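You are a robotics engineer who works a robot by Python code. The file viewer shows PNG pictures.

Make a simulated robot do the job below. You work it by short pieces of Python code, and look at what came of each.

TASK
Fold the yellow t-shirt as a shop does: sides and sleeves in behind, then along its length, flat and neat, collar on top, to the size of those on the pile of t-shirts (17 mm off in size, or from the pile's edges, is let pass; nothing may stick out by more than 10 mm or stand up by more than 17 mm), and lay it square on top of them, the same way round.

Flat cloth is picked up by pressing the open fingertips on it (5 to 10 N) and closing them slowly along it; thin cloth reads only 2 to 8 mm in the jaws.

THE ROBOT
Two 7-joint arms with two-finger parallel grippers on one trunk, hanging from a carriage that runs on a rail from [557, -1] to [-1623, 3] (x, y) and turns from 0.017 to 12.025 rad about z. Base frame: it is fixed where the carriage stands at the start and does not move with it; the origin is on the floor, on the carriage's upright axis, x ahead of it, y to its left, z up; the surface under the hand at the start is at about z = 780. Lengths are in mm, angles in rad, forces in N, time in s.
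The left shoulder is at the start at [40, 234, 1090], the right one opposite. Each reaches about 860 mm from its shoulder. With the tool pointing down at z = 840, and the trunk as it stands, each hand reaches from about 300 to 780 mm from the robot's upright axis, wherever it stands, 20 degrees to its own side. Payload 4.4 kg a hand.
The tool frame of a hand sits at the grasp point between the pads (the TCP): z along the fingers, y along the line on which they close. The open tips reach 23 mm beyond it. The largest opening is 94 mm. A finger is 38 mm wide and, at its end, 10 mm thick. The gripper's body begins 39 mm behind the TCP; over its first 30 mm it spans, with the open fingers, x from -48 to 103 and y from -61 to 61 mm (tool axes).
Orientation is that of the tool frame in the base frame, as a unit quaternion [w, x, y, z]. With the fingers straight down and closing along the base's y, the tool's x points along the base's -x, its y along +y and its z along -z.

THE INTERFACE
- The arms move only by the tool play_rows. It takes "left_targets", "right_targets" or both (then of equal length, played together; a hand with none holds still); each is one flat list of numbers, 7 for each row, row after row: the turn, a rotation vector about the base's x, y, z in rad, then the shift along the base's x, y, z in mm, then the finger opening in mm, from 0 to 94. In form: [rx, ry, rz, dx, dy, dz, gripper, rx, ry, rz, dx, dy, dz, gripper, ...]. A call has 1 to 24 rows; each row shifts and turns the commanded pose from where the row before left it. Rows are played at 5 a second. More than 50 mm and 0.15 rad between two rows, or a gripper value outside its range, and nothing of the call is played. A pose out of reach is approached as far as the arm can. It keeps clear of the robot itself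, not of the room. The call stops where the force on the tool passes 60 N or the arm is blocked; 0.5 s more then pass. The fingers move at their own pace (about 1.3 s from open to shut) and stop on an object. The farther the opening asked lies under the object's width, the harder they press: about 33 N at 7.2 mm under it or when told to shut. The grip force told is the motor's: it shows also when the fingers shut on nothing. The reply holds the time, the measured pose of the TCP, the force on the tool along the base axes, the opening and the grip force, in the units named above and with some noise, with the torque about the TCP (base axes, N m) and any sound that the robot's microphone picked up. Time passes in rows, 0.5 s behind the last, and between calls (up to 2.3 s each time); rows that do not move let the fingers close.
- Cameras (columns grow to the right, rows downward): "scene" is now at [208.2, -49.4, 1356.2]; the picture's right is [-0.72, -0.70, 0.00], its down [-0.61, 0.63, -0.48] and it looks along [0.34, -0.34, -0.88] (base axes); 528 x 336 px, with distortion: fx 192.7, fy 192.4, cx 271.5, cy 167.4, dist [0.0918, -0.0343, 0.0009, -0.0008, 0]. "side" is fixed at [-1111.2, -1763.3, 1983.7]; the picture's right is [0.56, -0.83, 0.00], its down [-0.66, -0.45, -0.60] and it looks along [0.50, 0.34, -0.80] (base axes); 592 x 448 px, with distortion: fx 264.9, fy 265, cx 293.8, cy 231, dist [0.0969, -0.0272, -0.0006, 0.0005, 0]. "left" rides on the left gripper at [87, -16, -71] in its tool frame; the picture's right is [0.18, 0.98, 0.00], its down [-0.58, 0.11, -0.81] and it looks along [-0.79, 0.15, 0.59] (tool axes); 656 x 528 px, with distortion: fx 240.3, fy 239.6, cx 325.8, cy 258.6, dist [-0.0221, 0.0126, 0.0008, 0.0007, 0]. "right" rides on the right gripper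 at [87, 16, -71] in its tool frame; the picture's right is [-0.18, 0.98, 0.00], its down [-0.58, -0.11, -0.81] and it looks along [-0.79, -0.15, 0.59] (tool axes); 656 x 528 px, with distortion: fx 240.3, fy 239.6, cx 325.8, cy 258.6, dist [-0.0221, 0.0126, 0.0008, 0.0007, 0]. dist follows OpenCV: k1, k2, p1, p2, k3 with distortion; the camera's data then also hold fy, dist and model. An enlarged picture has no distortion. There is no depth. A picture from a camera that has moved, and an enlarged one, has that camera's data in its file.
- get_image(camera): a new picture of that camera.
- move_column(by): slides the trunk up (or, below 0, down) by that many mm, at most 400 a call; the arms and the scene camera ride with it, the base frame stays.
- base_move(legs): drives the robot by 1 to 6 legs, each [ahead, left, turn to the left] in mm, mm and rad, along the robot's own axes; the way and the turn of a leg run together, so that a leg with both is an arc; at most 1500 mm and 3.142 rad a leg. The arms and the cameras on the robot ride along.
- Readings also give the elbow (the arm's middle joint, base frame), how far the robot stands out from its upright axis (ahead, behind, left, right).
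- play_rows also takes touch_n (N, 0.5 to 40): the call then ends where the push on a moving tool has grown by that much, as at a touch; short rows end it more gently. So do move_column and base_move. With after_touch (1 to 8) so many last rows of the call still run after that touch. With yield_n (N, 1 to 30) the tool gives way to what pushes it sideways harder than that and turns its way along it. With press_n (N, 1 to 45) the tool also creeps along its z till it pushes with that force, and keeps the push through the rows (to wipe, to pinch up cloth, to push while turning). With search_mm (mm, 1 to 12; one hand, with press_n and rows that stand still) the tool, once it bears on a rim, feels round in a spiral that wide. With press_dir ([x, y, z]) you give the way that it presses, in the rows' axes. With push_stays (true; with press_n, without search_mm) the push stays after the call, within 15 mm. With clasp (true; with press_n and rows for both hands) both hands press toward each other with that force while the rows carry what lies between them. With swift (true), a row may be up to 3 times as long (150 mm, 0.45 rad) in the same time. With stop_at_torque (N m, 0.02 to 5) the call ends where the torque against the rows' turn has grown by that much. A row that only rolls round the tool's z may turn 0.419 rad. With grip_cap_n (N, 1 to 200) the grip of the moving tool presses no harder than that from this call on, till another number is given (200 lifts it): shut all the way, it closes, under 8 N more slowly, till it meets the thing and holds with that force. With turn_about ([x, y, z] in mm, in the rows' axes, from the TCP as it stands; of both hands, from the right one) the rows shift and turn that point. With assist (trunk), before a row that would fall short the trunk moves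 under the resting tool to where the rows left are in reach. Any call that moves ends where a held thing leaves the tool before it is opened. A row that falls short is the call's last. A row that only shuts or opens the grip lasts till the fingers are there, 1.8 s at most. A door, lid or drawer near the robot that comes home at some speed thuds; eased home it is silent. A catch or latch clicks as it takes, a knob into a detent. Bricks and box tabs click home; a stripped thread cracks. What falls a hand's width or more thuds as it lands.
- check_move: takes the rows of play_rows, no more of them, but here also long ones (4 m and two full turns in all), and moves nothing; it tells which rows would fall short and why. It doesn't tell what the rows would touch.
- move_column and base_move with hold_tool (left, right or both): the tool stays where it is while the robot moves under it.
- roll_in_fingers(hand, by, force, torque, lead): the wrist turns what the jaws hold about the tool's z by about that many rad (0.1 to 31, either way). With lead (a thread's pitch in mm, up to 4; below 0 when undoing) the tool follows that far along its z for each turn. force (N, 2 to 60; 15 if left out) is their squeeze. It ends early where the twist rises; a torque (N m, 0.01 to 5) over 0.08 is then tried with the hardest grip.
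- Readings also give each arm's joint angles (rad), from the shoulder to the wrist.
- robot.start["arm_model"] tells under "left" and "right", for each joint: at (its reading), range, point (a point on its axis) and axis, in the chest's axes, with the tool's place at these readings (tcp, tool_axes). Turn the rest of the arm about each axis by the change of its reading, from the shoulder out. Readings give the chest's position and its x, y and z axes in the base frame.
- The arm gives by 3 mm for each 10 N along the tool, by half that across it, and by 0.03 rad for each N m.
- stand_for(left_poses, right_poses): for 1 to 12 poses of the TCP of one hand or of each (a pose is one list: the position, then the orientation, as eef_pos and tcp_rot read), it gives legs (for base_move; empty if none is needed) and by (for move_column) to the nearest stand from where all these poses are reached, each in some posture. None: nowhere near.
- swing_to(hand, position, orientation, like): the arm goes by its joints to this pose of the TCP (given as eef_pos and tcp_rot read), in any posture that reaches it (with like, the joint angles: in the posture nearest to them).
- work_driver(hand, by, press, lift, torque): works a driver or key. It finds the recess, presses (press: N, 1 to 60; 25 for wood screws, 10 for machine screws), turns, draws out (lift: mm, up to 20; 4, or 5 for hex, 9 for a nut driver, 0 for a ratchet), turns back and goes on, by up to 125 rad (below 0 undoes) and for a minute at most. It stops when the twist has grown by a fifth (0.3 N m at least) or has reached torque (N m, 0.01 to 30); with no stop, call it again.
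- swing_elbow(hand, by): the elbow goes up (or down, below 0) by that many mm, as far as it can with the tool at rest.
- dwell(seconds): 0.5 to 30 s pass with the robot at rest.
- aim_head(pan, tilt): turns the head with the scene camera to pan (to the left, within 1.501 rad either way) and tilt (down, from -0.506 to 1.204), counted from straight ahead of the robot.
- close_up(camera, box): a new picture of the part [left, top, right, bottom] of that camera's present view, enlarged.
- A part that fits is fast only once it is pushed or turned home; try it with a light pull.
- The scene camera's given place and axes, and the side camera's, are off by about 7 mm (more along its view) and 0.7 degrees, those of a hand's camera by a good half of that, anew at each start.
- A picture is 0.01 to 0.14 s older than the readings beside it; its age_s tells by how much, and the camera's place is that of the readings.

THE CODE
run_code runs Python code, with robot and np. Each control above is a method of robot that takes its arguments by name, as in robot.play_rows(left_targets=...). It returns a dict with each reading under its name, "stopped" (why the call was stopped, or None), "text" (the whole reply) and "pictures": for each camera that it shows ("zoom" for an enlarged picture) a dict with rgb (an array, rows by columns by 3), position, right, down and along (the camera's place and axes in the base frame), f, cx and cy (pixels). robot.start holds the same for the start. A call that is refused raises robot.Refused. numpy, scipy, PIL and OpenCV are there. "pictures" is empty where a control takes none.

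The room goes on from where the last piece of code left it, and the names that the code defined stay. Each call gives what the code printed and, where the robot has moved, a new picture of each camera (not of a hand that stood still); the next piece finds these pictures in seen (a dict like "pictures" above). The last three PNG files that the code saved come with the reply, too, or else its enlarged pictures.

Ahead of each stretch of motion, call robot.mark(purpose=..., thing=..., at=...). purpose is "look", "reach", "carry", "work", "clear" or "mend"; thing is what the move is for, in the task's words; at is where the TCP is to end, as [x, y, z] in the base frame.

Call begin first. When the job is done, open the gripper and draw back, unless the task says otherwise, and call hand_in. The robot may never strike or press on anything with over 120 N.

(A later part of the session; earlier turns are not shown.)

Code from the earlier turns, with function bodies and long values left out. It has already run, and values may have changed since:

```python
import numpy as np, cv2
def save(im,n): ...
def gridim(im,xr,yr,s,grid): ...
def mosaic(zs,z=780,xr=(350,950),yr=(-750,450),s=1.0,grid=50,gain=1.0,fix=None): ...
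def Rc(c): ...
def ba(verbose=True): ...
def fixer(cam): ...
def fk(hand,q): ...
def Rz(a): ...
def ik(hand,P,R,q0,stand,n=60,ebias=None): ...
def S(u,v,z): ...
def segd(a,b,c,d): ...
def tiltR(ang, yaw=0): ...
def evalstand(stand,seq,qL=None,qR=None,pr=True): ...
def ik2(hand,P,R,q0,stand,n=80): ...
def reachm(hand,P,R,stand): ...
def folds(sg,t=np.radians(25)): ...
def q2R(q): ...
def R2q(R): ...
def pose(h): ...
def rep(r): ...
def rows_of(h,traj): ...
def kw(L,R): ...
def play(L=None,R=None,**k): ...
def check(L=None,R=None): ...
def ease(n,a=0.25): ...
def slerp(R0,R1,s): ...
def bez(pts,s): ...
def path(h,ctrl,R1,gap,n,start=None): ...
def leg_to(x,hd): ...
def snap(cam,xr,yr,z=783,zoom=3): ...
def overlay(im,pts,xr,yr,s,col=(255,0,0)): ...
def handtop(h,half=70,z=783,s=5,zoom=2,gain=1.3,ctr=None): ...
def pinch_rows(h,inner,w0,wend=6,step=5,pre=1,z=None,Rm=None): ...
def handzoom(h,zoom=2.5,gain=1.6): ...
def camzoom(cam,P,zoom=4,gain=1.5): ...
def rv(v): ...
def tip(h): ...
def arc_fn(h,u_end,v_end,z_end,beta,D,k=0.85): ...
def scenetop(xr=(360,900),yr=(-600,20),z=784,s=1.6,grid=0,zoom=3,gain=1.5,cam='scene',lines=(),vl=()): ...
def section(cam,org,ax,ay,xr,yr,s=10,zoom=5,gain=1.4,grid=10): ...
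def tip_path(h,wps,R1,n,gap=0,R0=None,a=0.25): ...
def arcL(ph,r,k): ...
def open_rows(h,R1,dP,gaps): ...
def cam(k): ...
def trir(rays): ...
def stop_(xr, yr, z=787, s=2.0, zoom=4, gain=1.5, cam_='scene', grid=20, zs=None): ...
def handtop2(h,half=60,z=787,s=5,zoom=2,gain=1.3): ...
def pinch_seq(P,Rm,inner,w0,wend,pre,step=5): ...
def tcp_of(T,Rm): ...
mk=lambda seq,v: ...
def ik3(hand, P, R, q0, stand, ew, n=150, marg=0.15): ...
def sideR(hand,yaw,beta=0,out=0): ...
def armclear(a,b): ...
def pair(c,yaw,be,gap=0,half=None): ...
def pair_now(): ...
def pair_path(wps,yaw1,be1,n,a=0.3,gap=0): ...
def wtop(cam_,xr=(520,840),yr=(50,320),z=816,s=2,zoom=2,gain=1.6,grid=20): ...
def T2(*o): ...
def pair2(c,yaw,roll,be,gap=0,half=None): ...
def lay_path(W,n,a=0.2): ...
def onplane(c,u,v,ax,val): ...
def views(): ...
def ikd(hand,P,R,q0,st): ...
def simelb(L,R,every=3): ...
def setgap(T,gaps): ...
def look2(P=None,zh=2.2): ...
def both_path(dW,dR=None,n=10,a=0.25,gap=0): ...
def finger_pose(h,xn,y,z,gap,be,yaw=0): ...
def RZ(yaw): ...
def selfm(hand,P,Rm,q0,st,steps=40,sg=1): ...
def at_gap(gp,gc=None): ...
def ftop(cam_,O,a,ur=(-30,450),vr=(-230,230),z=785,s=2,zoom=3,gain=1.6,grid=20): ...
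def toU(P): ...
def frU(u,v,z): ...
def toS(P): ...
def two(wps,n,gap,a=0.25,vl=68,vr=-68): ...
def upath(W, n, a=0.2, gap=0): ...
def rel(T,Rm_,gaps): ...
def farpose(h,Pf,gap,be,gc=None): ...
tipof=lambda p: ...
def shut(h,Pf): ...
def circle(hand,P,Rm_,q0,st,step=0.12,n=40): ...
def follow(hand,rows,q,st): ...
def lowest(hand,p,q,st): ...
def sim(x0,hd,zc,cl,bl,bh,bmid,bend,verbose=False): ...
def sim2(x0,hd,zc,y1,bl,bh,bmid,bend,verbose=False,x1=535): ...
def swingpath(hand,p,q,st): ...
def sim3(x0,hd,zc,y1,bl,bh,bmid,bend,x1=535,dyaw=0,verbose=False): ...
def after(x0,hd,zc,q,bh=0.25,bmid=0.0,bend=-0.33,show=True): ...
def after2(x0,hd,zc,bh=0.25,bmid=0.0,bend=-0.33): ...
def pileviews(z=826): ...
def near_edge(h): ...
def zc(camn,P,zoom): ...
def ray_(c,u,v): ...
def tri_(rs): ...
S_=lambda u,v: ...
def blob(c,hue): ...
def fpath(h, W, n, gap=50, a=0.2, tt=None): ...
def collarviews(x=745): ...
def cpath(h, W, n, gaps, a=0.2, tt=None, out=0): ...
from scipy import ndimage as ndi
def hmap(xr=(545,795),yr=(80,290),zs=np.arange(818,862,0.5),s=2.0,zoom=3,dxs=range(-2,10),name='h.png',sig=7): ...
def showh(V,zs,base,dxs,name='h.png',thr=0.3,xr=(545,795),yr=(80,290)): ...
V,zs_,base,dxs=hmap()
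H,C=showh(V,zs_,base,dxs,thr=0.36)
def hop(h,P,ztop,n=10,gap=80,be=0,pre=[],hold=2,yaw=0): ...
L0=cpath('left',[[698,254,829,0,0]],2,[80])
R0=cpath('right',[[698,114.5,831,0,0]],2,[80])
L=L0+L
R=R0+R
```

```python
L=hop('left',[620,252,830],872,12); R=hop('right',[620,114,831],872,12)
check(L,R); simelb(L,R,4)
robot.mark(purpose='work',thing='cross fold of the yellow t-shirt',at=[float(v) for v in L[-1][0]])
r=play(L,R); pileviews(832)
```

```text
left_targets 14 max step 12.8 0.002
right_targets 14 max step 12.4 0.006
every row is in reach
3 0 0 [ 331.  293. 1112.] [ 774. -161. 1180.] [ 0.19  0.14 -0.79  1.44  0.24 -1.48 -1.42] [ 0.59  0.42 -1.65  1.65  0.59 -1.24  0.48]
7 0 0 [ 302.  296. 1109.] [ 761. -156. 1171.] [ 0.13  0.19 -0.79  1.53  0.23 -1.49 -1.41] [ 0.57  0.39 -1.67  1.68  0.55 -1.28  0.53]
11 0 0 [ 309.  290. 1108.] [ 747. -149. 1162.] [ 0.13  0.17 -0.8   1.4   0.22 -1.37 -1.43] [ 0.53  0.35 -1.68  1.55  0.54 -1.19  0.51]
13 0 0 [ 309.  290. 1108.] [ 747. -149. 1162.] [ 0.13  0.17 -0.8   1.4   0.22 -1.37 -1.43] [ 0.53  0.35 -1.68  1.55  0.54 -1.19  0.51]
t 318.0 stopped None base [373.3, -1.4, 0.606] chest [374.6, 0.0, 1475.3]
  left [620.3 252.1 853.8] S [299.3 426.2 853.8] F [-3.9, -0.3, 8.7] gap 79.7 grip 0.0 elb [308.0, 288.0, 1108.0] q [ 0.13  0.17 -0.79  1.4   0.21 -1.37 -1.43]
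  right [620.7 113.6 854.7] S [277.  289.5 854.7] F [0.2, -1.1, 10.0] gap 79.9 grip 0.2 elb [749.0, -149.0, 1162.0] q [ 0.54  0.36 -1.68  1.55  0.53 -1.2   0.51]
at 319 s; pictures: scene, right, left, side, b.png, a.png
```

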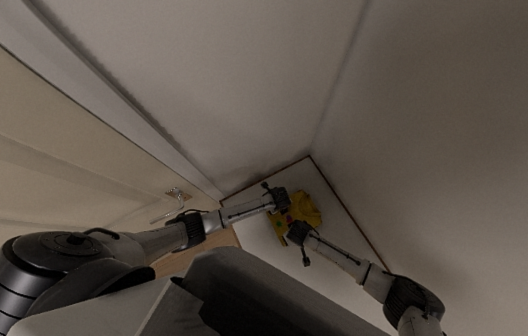

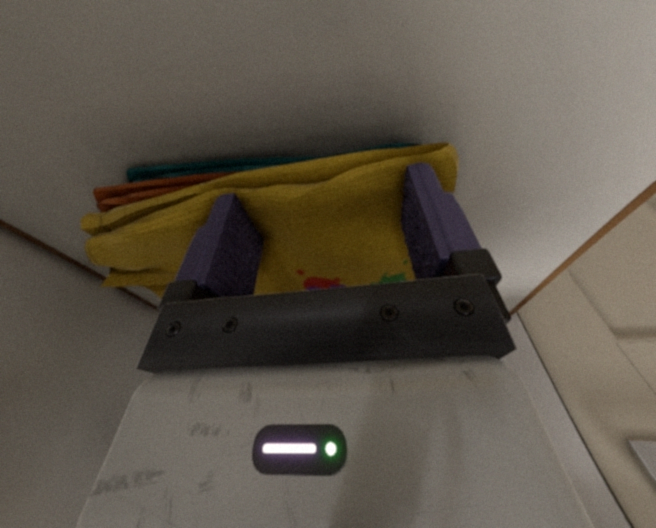

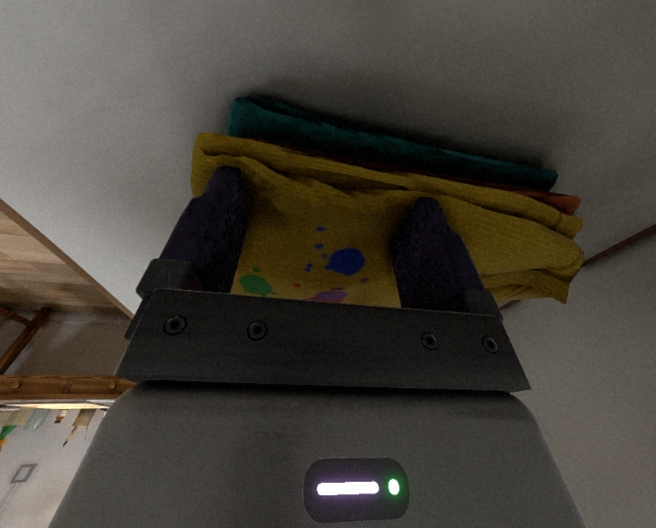

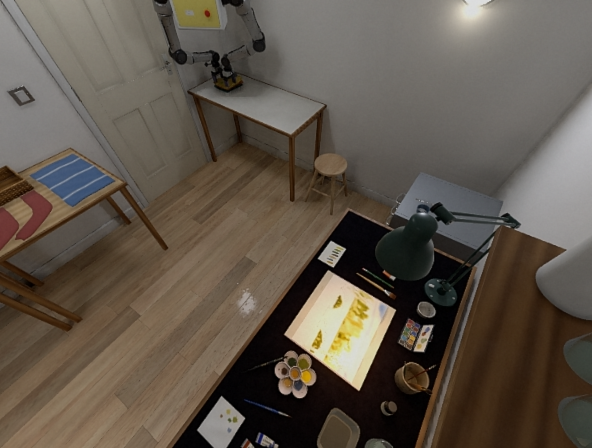

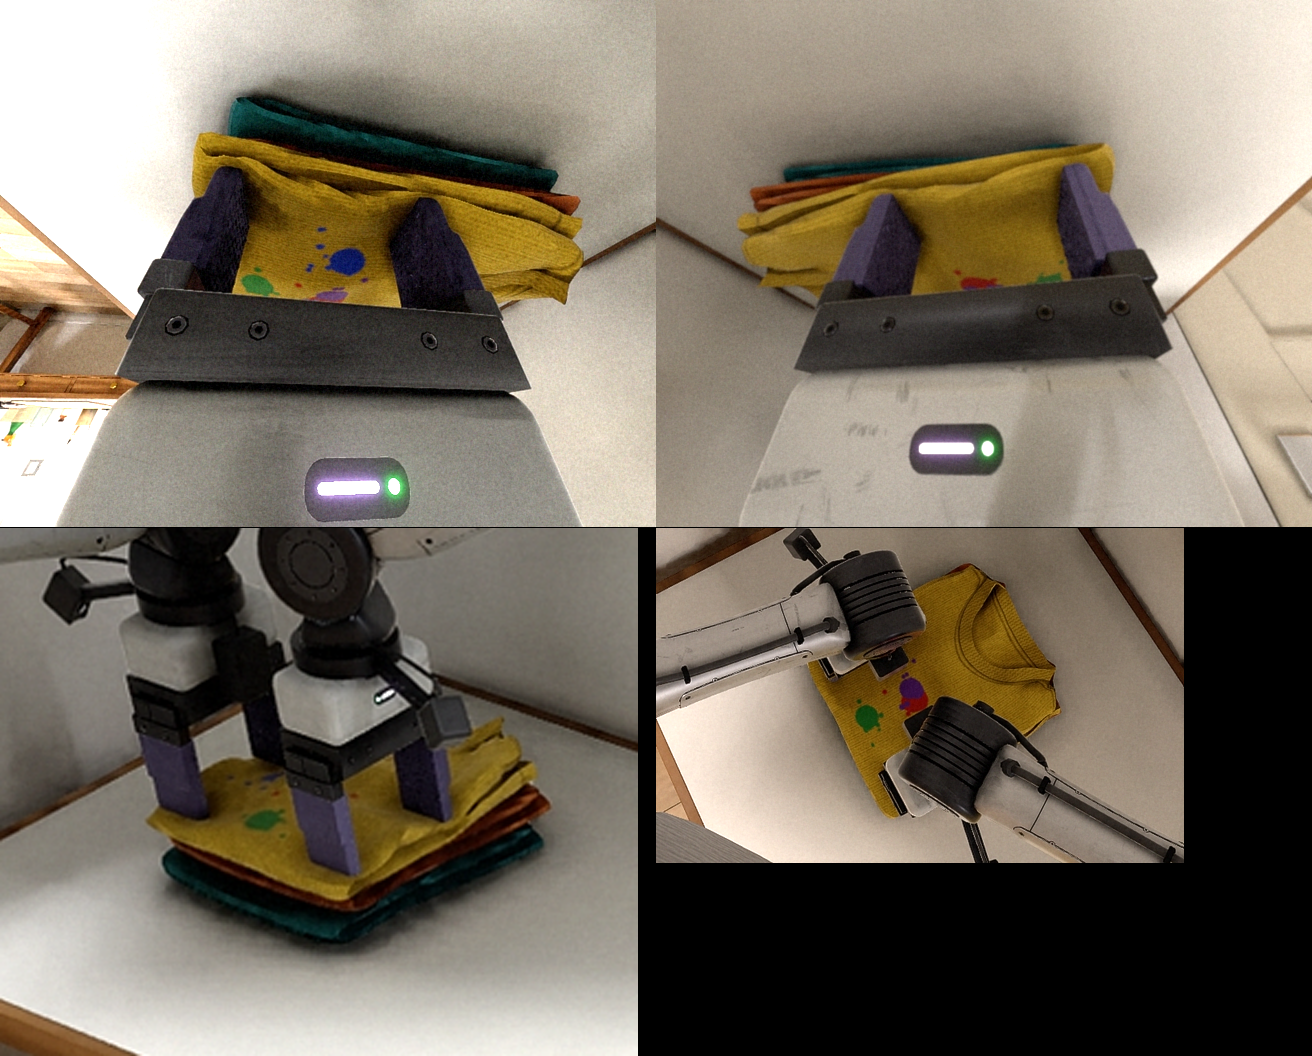

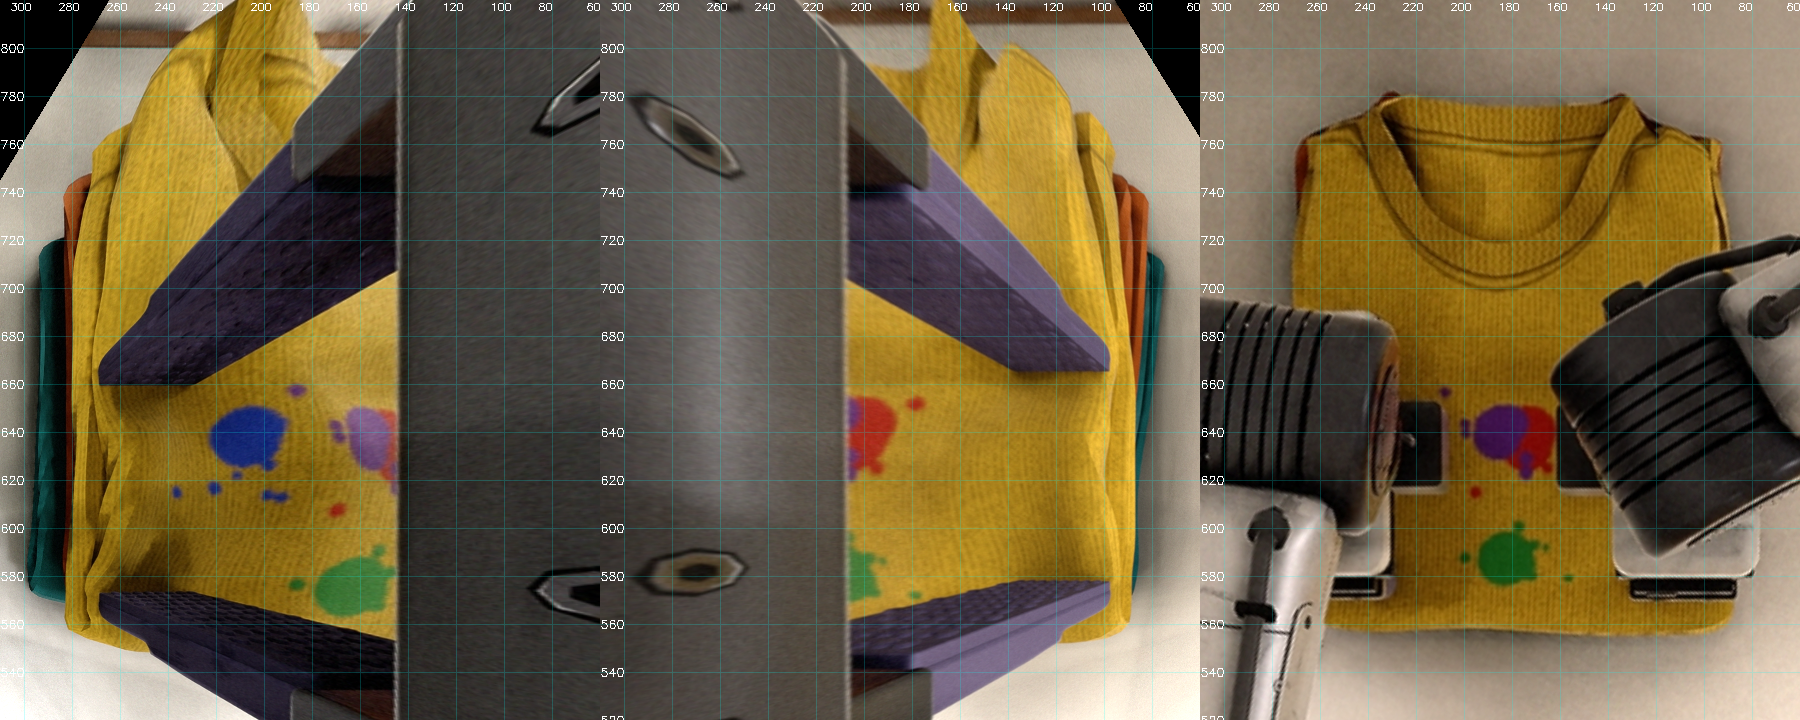

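```python
L=cpath('left',[[620,250,862,0,0],[620,215,884,0,0],[620,186,880,0,0]],11,[80])
R=cpath('right',[[622,113,862,0,0],[680,116,890,0,0],[770,126,884,0.0,0]],11,[80,80,80,70,58,46,34,24,14,14])
check(L,R); simelb(L,R,3)
```

```text
left_targets 11 max step 13.7 0.003
right_targets 11 max step 24.4 0.004
every row is in reach
2 0 0 [ 303.  292. 1109.] [ 762. -157. 1172.] [ 0.12  0.18 -0.79  1.49  0.22 -1.45 -1.42] [ 0.57  0.39 -1.67  1.67  0.55 -1.27  0.53]
5 0 0 [ 300.  285. 1107.] [ 793. -166. 1197.] [ 0.11  0.17 -0.8   1.58  0.2  -1.53 -1.38] [ 0.65  0.47 -1.63  1.69  0.66 -1.26  0.44]
8 0 0 [ 302.  267. 1104.] [ 810. -165. 1213.] [ 0.09  0.13 -0.84  1.6   0.15 -1.56 -1.34] [ 0.71  0.49 -1.6   1.58  0.76 -1.19  0.3 ]
10 0 0 [ 304.  260. 1103.] [ 815. -162. 1218.] [ 0.08  0.12 -0.85  1.58  0.13 -1.55 -1.33] [ 0.73  0.49 -1.59  1.52  0.81 -1.16  0.23]
at 319 s; pictures: scene, side
```

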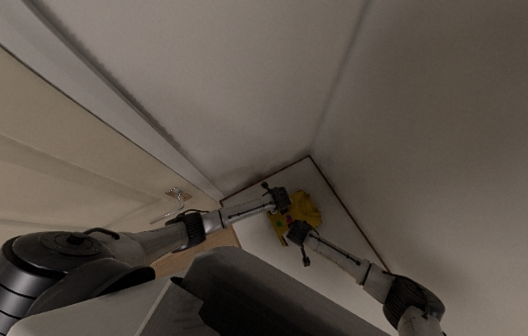

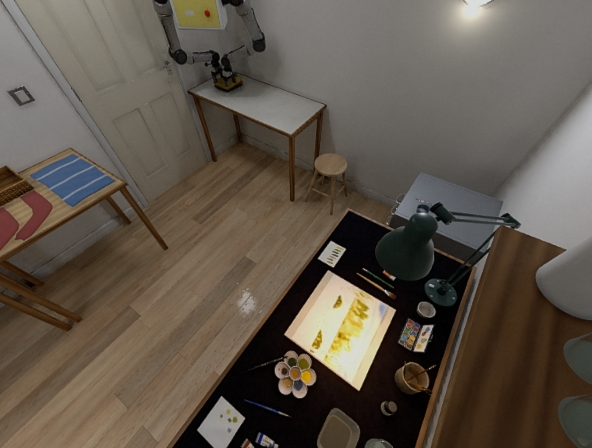

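```python
L=cpath('left',[[620,251,868,0,0],[620,236,884,0,0],[620,186,880,0,0]],13,[80],tt=[0,1.1,2,3.1])
R=cpath('right',[[622,112,862,0,0],[680,112,890,0,0],[769,126,884,0.0,0]],11,[80,80,74,62,50,38,26,14,6,6]); R+=R[-1:]*2
print([( (l[0]-r_[0]).round()[:2].tolist()) for l,r_ in zip(L,R)])
robot.mark(purpose='reach',thing='cross fold and collar of the yellow t-shirt',at=[float(v) for v in L[-1][0]])
r=play(L,R); pileviews(836)
```

```text
[[-1.0, 139.0], [-1.0, 140.0], [-3.0, 140.0], [-16.0, 139.0], [-39.0, 139.0], [-61.0, 136.0], [-81.0, 130.0], [-102.0, 120.0], [-124.0, 107.0], [-141.0, 92.0], [-149.0, 76.0], [-149.0, 65.0], [-149.0, 60.0]]
t 321.8 stopped None base [373.3, -1.4, 0.606] chest [374.5, 0.0, 1475.3]
  left [619.3 186.3 900.4] S [287.5 361.4 900.4] F [-0.8, -1.3, -1.2] gap 79.7 grip 0.1 elb [304.0, 258.0, 1103.0] q [ 0.08  0.11 -0.85  1.57  0.13 -1.55 -1.34]
  right [768.8 125.6 904.9] S [425.  277.  904.9] F [-0.4, 0.4, 4.1] gap 6.8 grip 0.1 elb [813.0, -162.0, 1216.0] q [ 0.72  0.49 -1.58  1.51  0.8  -1.16  0.23]
at 322 s; pictures: scene, right, left, side, b.png, a.png
```

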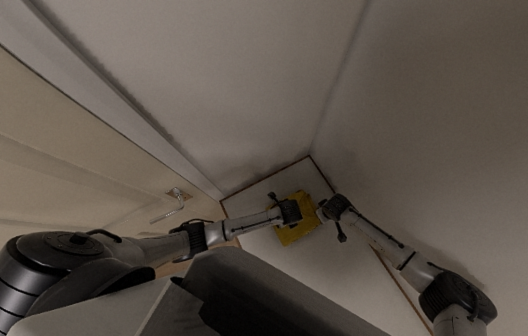

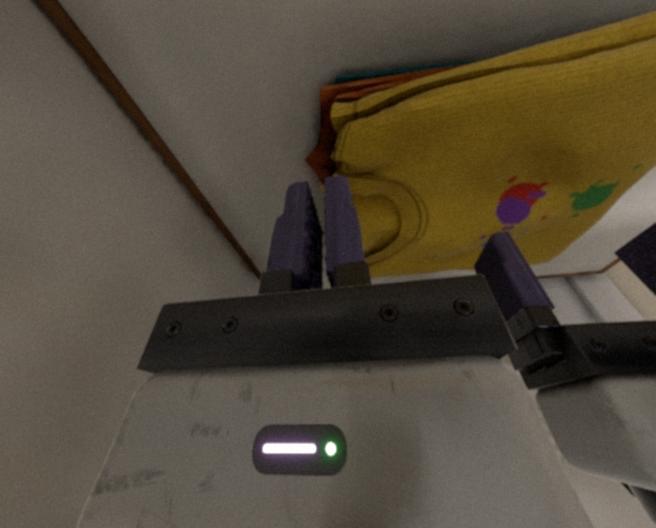

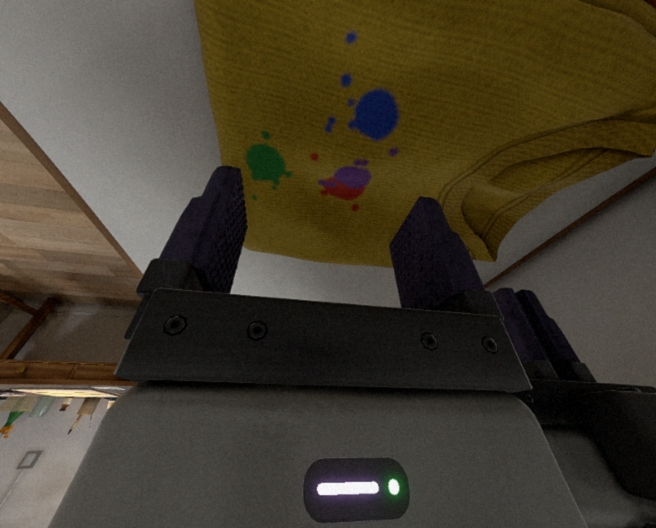

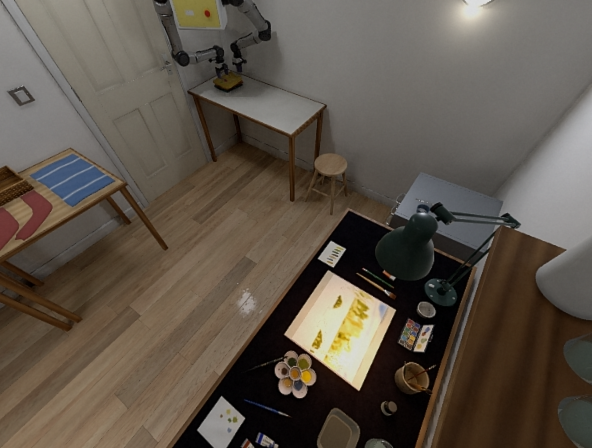

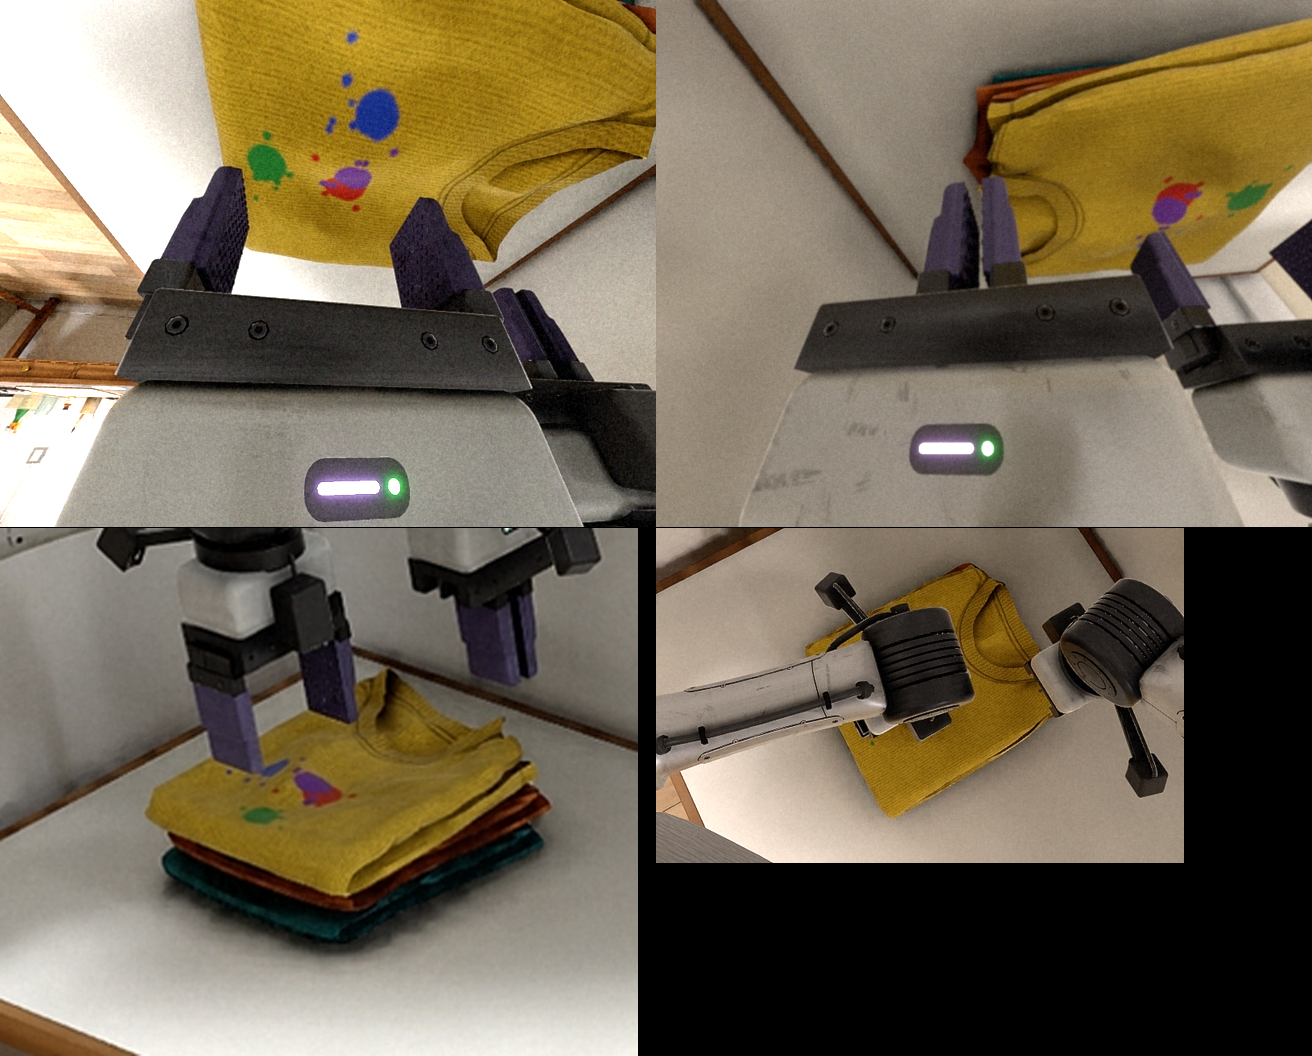

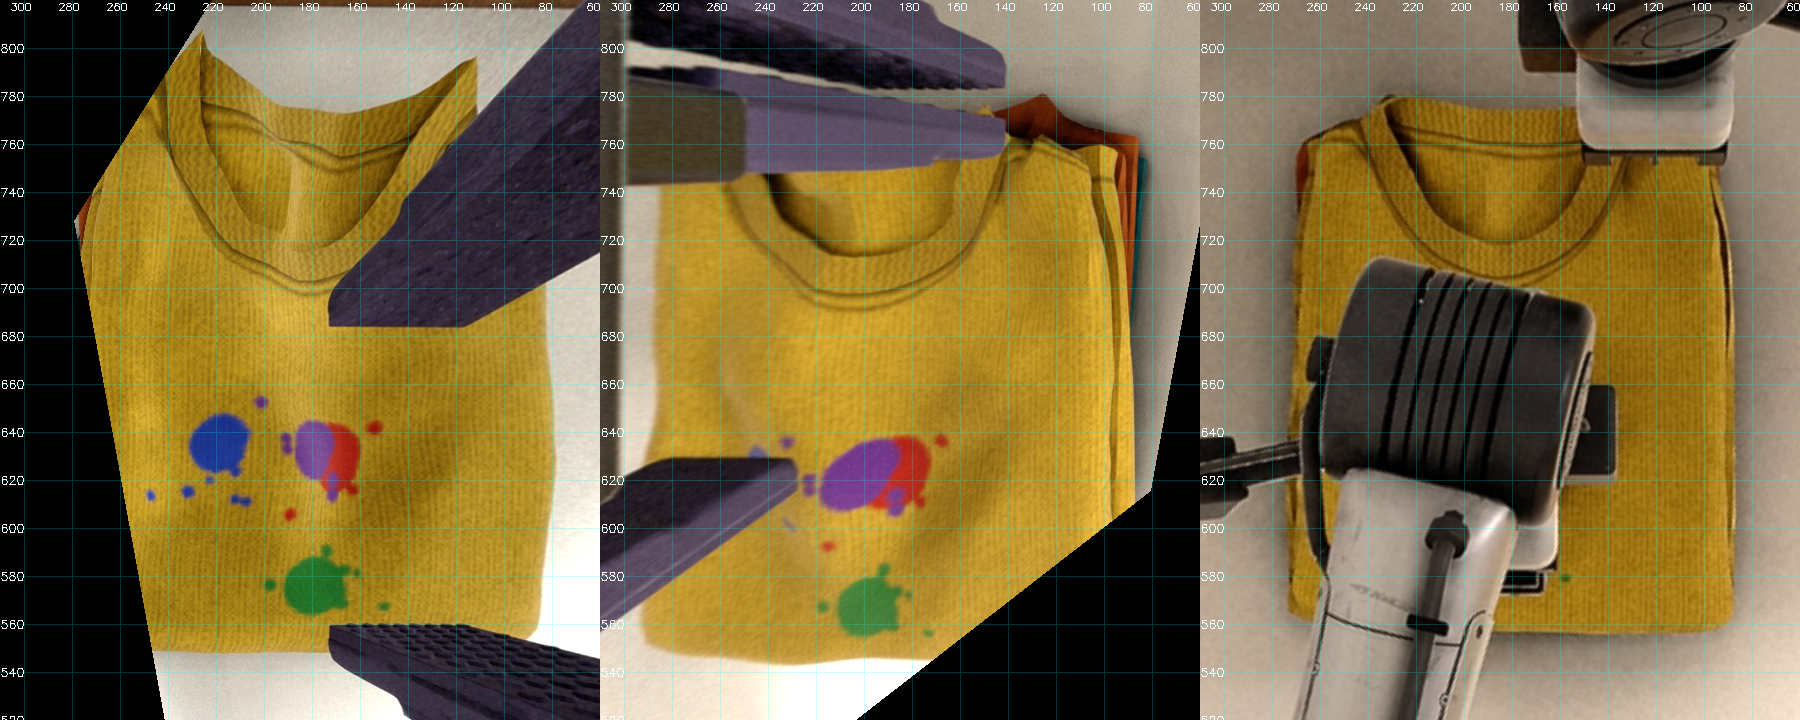

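```python
L=cpath('left',[[620,190,831,0,0]],7,[80],a=0.35); R=cpath('right',[[771,127,826,0,0]],7,[6],a=0.35)
L+=L[-1:]*2; R+=R[-1:]*2
robot.mark(purpose='work',thing='cross fold and collar of the yellow t-shirt',at=[float(v) for v in L[-1][0]])
r=play(L,R); pileviews(832)
```

```text
t 323.9 stopped None base [373.3, -1.4, 0.606] chest [374.7, 0.0, 1475.3]
  left [620.3 189.3 855. ] S [289.  364.2 855. ] F [-0.4, 0.0, 3.2] gap 79.6 grip 0.0 elb [311.0, 255.0, 1104.0] q [ 0.09  0.09 -0.86  1.41  0.13 -1.4  -1.35]
  right [771.8 126.9 849.3] S [428.2 277.8 849.3] F [1.0, -2.2, 5.2] gap 5.0 grip 0.1 elb [790.0, -144.0, 1195.0] q [ 0.66  0.41 -1.58  1.3   0.78 -1.04  0.15]
at 324 s; pictures: scene, right, left, side, b.png, a.png
```

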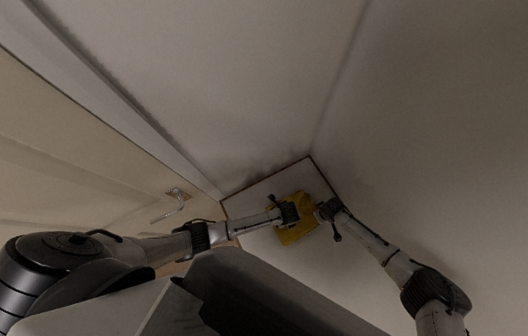

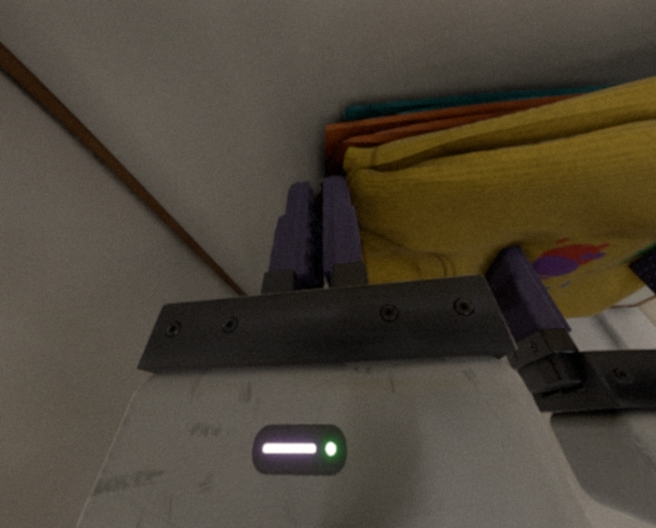

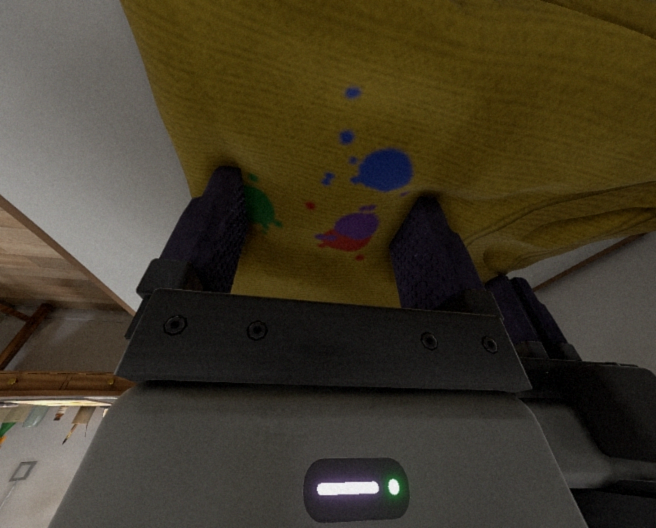

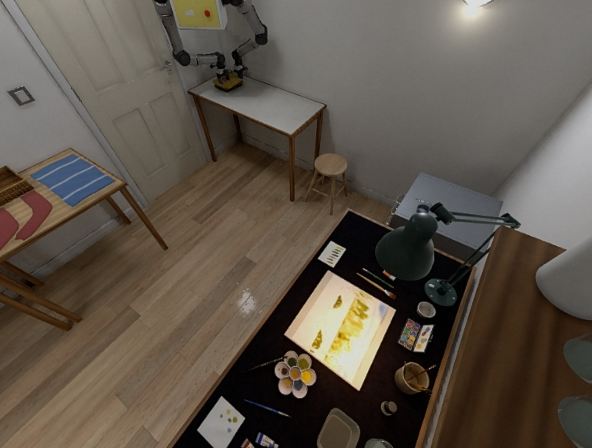

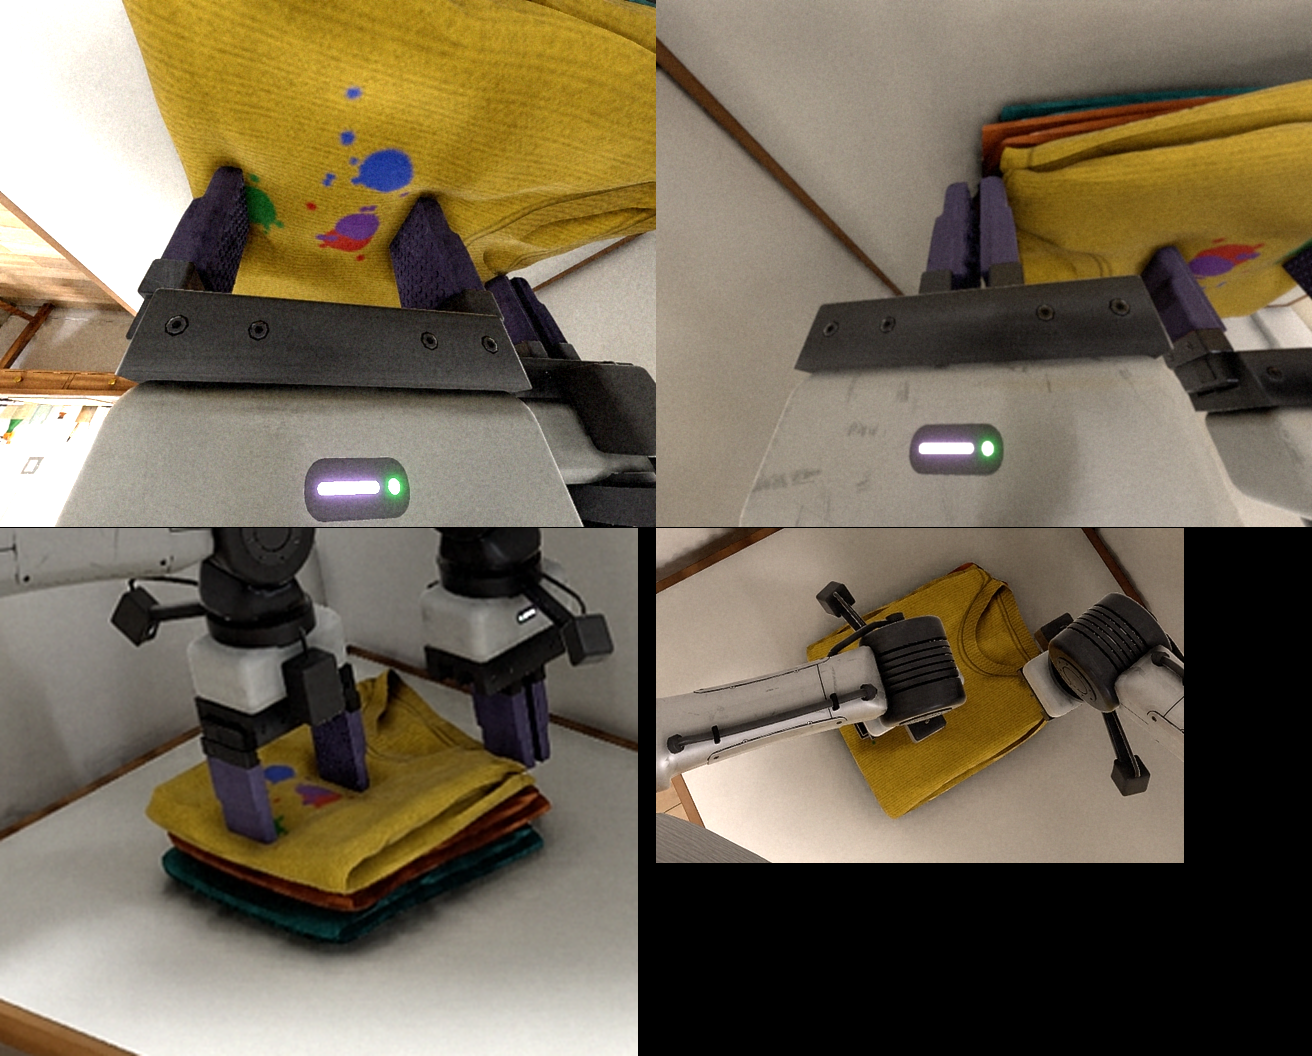

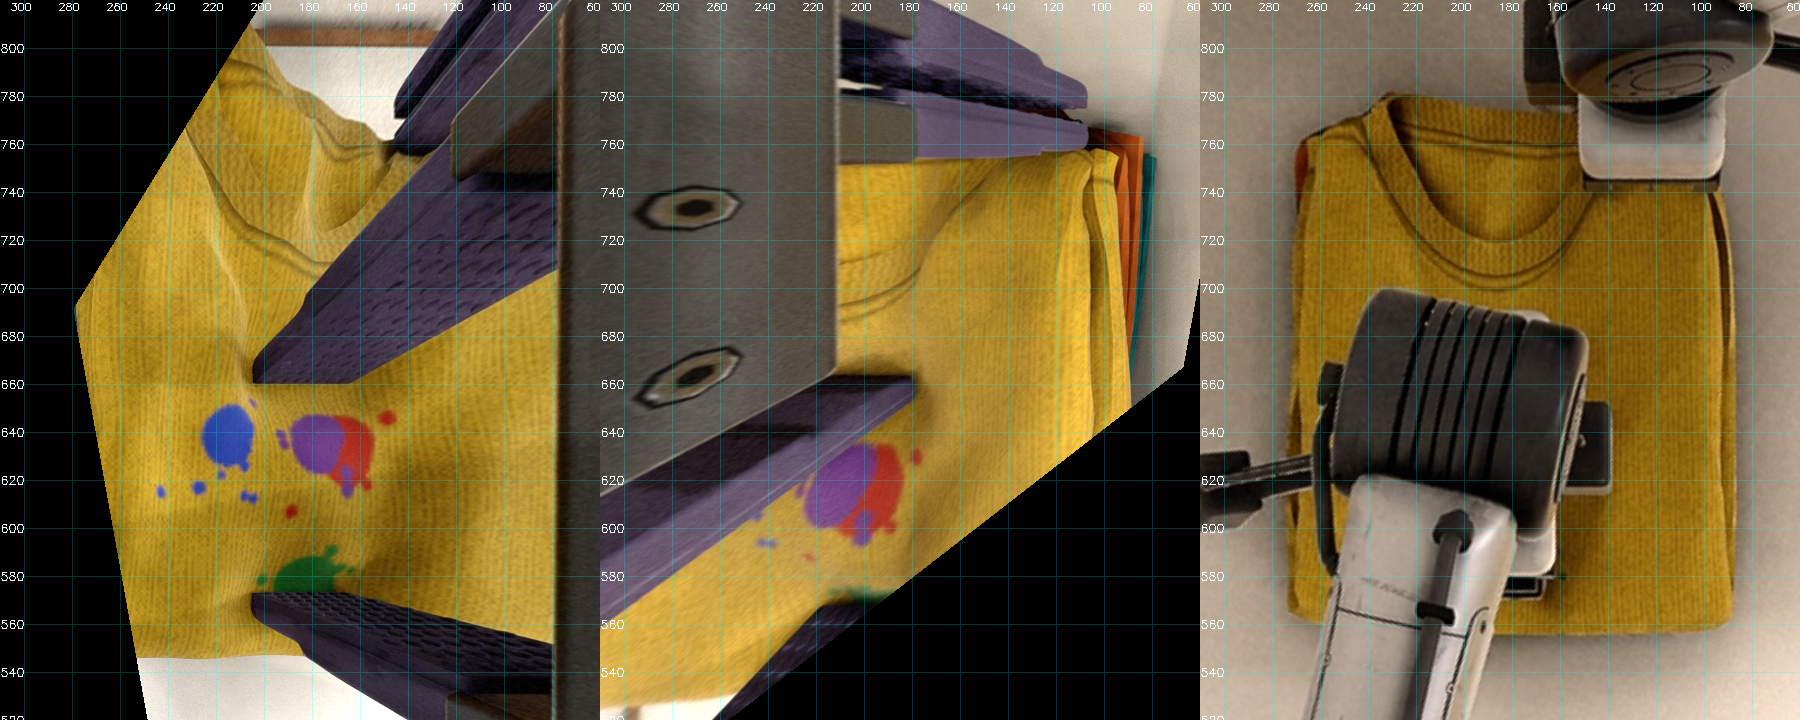

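```python
L0=cpath('left',[[620,190,829,0,0]],2,[80]); R0=cpath('right',[[772,127,822,0,0]],2,[6])
L0+=L0[-1:]; R0+=R0[-1:]
L=cpath('left',[[620,190,862,0,0],[690,225,888,0,0],[765,238,868,0.02,0],[766,238,826,0.02,0]],17,[80,80,80,80,72,62,50,38,26,14,6],tt=[0,1,2.2,3.4,4.8]); L+=L[-1:]*2
R=cpath('right',[[772,125,862,0,0],[750,105,888,0,0],[715,100,895,0,0]],13,[6,6,6,6,14,26,38,50,62,74,80]); R+=R[-1:]*6
L=L0+L; R=R0+R
print([( (l[0]-r_[0]).round()[:2].tolist()) for l,r_ in zip(L,R)])
check(L,R); simelb(L,R,4)
```

```text
[[-152.0, 63.0], [-152.0, 63.0], [-152.0, 63.0], [-152.0, 62.0], [-152.0, 63.0], [-152.0, 63.0], [-152.0, 64.0], [-148.0, 68.0], [-125.0, 84.0], [-93.0, 105.0], [-61.0, 119.0], [-28.0, 127.0], [8.0, 133.0], [36.0, 137.0], [46.0, 138.0], [50.0, 138.0], [50.0, 138.0], [51.0, 138.0], [51.0, 138.0], [51.0, 138.0], [51.0, 138.0], [51.0, 138.0]]
left_targets 22 max step 29.9 0.008
right_targets 22 max step 12.3 0.004
every row is in reach
3 0 0 [ 311.  256. 1103.] [ 791. -145. 1196.] [ 0.09  0.1  -0.86  1.42  0.13 -1.4  -1.35] [ 0.67  0.41 -1.58  1.31  0.78 -1.05  0.15]
7 0 0 [ 308.  261. 1104.] [ 806. -160. 1209.] [ 0.09  0.11 -0.85  1.53  0.14 -1.51 -1.34] [ 0.7   0.47 -1.57  1.45  0.79 -1.13  0.2 ]
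11 0 0 [ 397.  272. 1125.] [ 811. -185. 1214.] [ 0.3  -0.   -0.79  1.28  0.21 -1.49 -1.42] [ 0.69  0.54 -1.58  1.63  0.74 -1.2   0.3 ]
15 0 0 [ 455.  261. 1149.] [ 805. -187. 1208.] [ 0.43 -0.12 -0.78  0.93  0.23 -1.3  -1.47] [ 0.66  0.54 -1.6   1.7   0.69 -1.24  0.37]
19 0 0 [ 470.  253. 1157.] [ 805. -187. 1208.] [ 0.46 -0.16 -0.78  0.75  0.23 -1.18 -1.49] [ 0.66  0.54 -1.6   1.7   0.69 -1.24  0.37]
21 0 0 [ 470.  253. 1157.] [ 805. -187. 1208.] [ 0.46 -0.16 -0.78  0.75  0.23 -1.18 -1.49] [ 0.66  0.54 -1.6   1.7   0.69 -1.24  0.37]
at 324 s; pictures: scene, side
```

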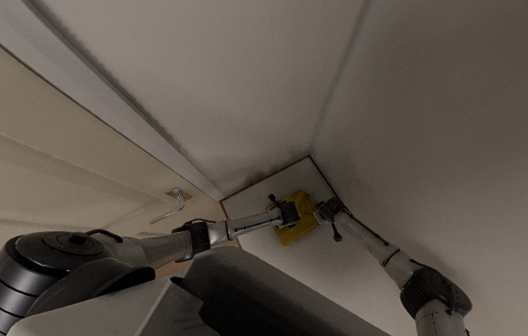

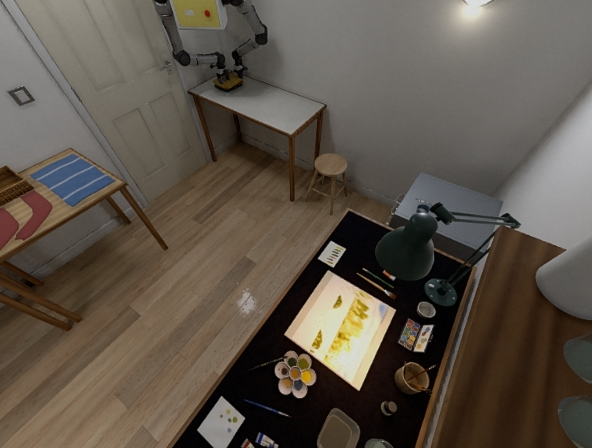

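```python
L=cpath('left',[[620,193,862,0,0],[684,236,888,0,0],[765,238,868,0.02,0],[766,238,826,0.02,0]],17,[80,80,80,80,72,62,50,38,26,14,6],tt=[0,1,2.2,3.4,4.8]); L+=L[-1:]*2
R=cpath('right',[[772,123,862,0,0],[758,98,888,0,0],[720,96,895,0,0]],12,[6,6,6,6,14,26,38,50,62,74,80]); R+=R[-1:]*7
L=L0+L; R=R0+R
print([( (l[0]-r_[0]).round()[:2].tolist()) for l,r_ in zip(L,R)][6:13])
robot.mark(purpose='work',thing='collar of the yellow t-shirt',at=[float(v) for v in L[-1][0]])
r=play(L,R); pileviews(836)
```

```text
[[-152.0, 69.0], [-147.0, 79.0], [-127.0, 103.0], [-98.0, 128.0], [-69.0, 139.0], [-33.0, 140.0], [8.0, 141.0]]
t 328.6 stopped None base [373.3, -1.4, 0.606] chest [374.6, 0.1, 1475.2]
  left [766.3 238.5 851.4] S [441.1 388.8 851.4] F [-1.4, -1.0, 9.2] gap 5.6 grip 0.1 elb [470.0, 255.0, 1158.0] q [ 0.47 -0.15 -0.8   0.76  0.24 -1.19 -1.48]
  right [718.8  96.2 917.5] S [370.9 256.2 917.5] F [0.0, -0.4, 1.9] gap 79.7 grip 0.1 elb [807.0, -190.0, 1210.0] q [ 0.66  0.55 -1.6   1.71  0.7  -1.23  0.37]
at 329 s; pictures: scene, right, left, side, b.png, a.png
```

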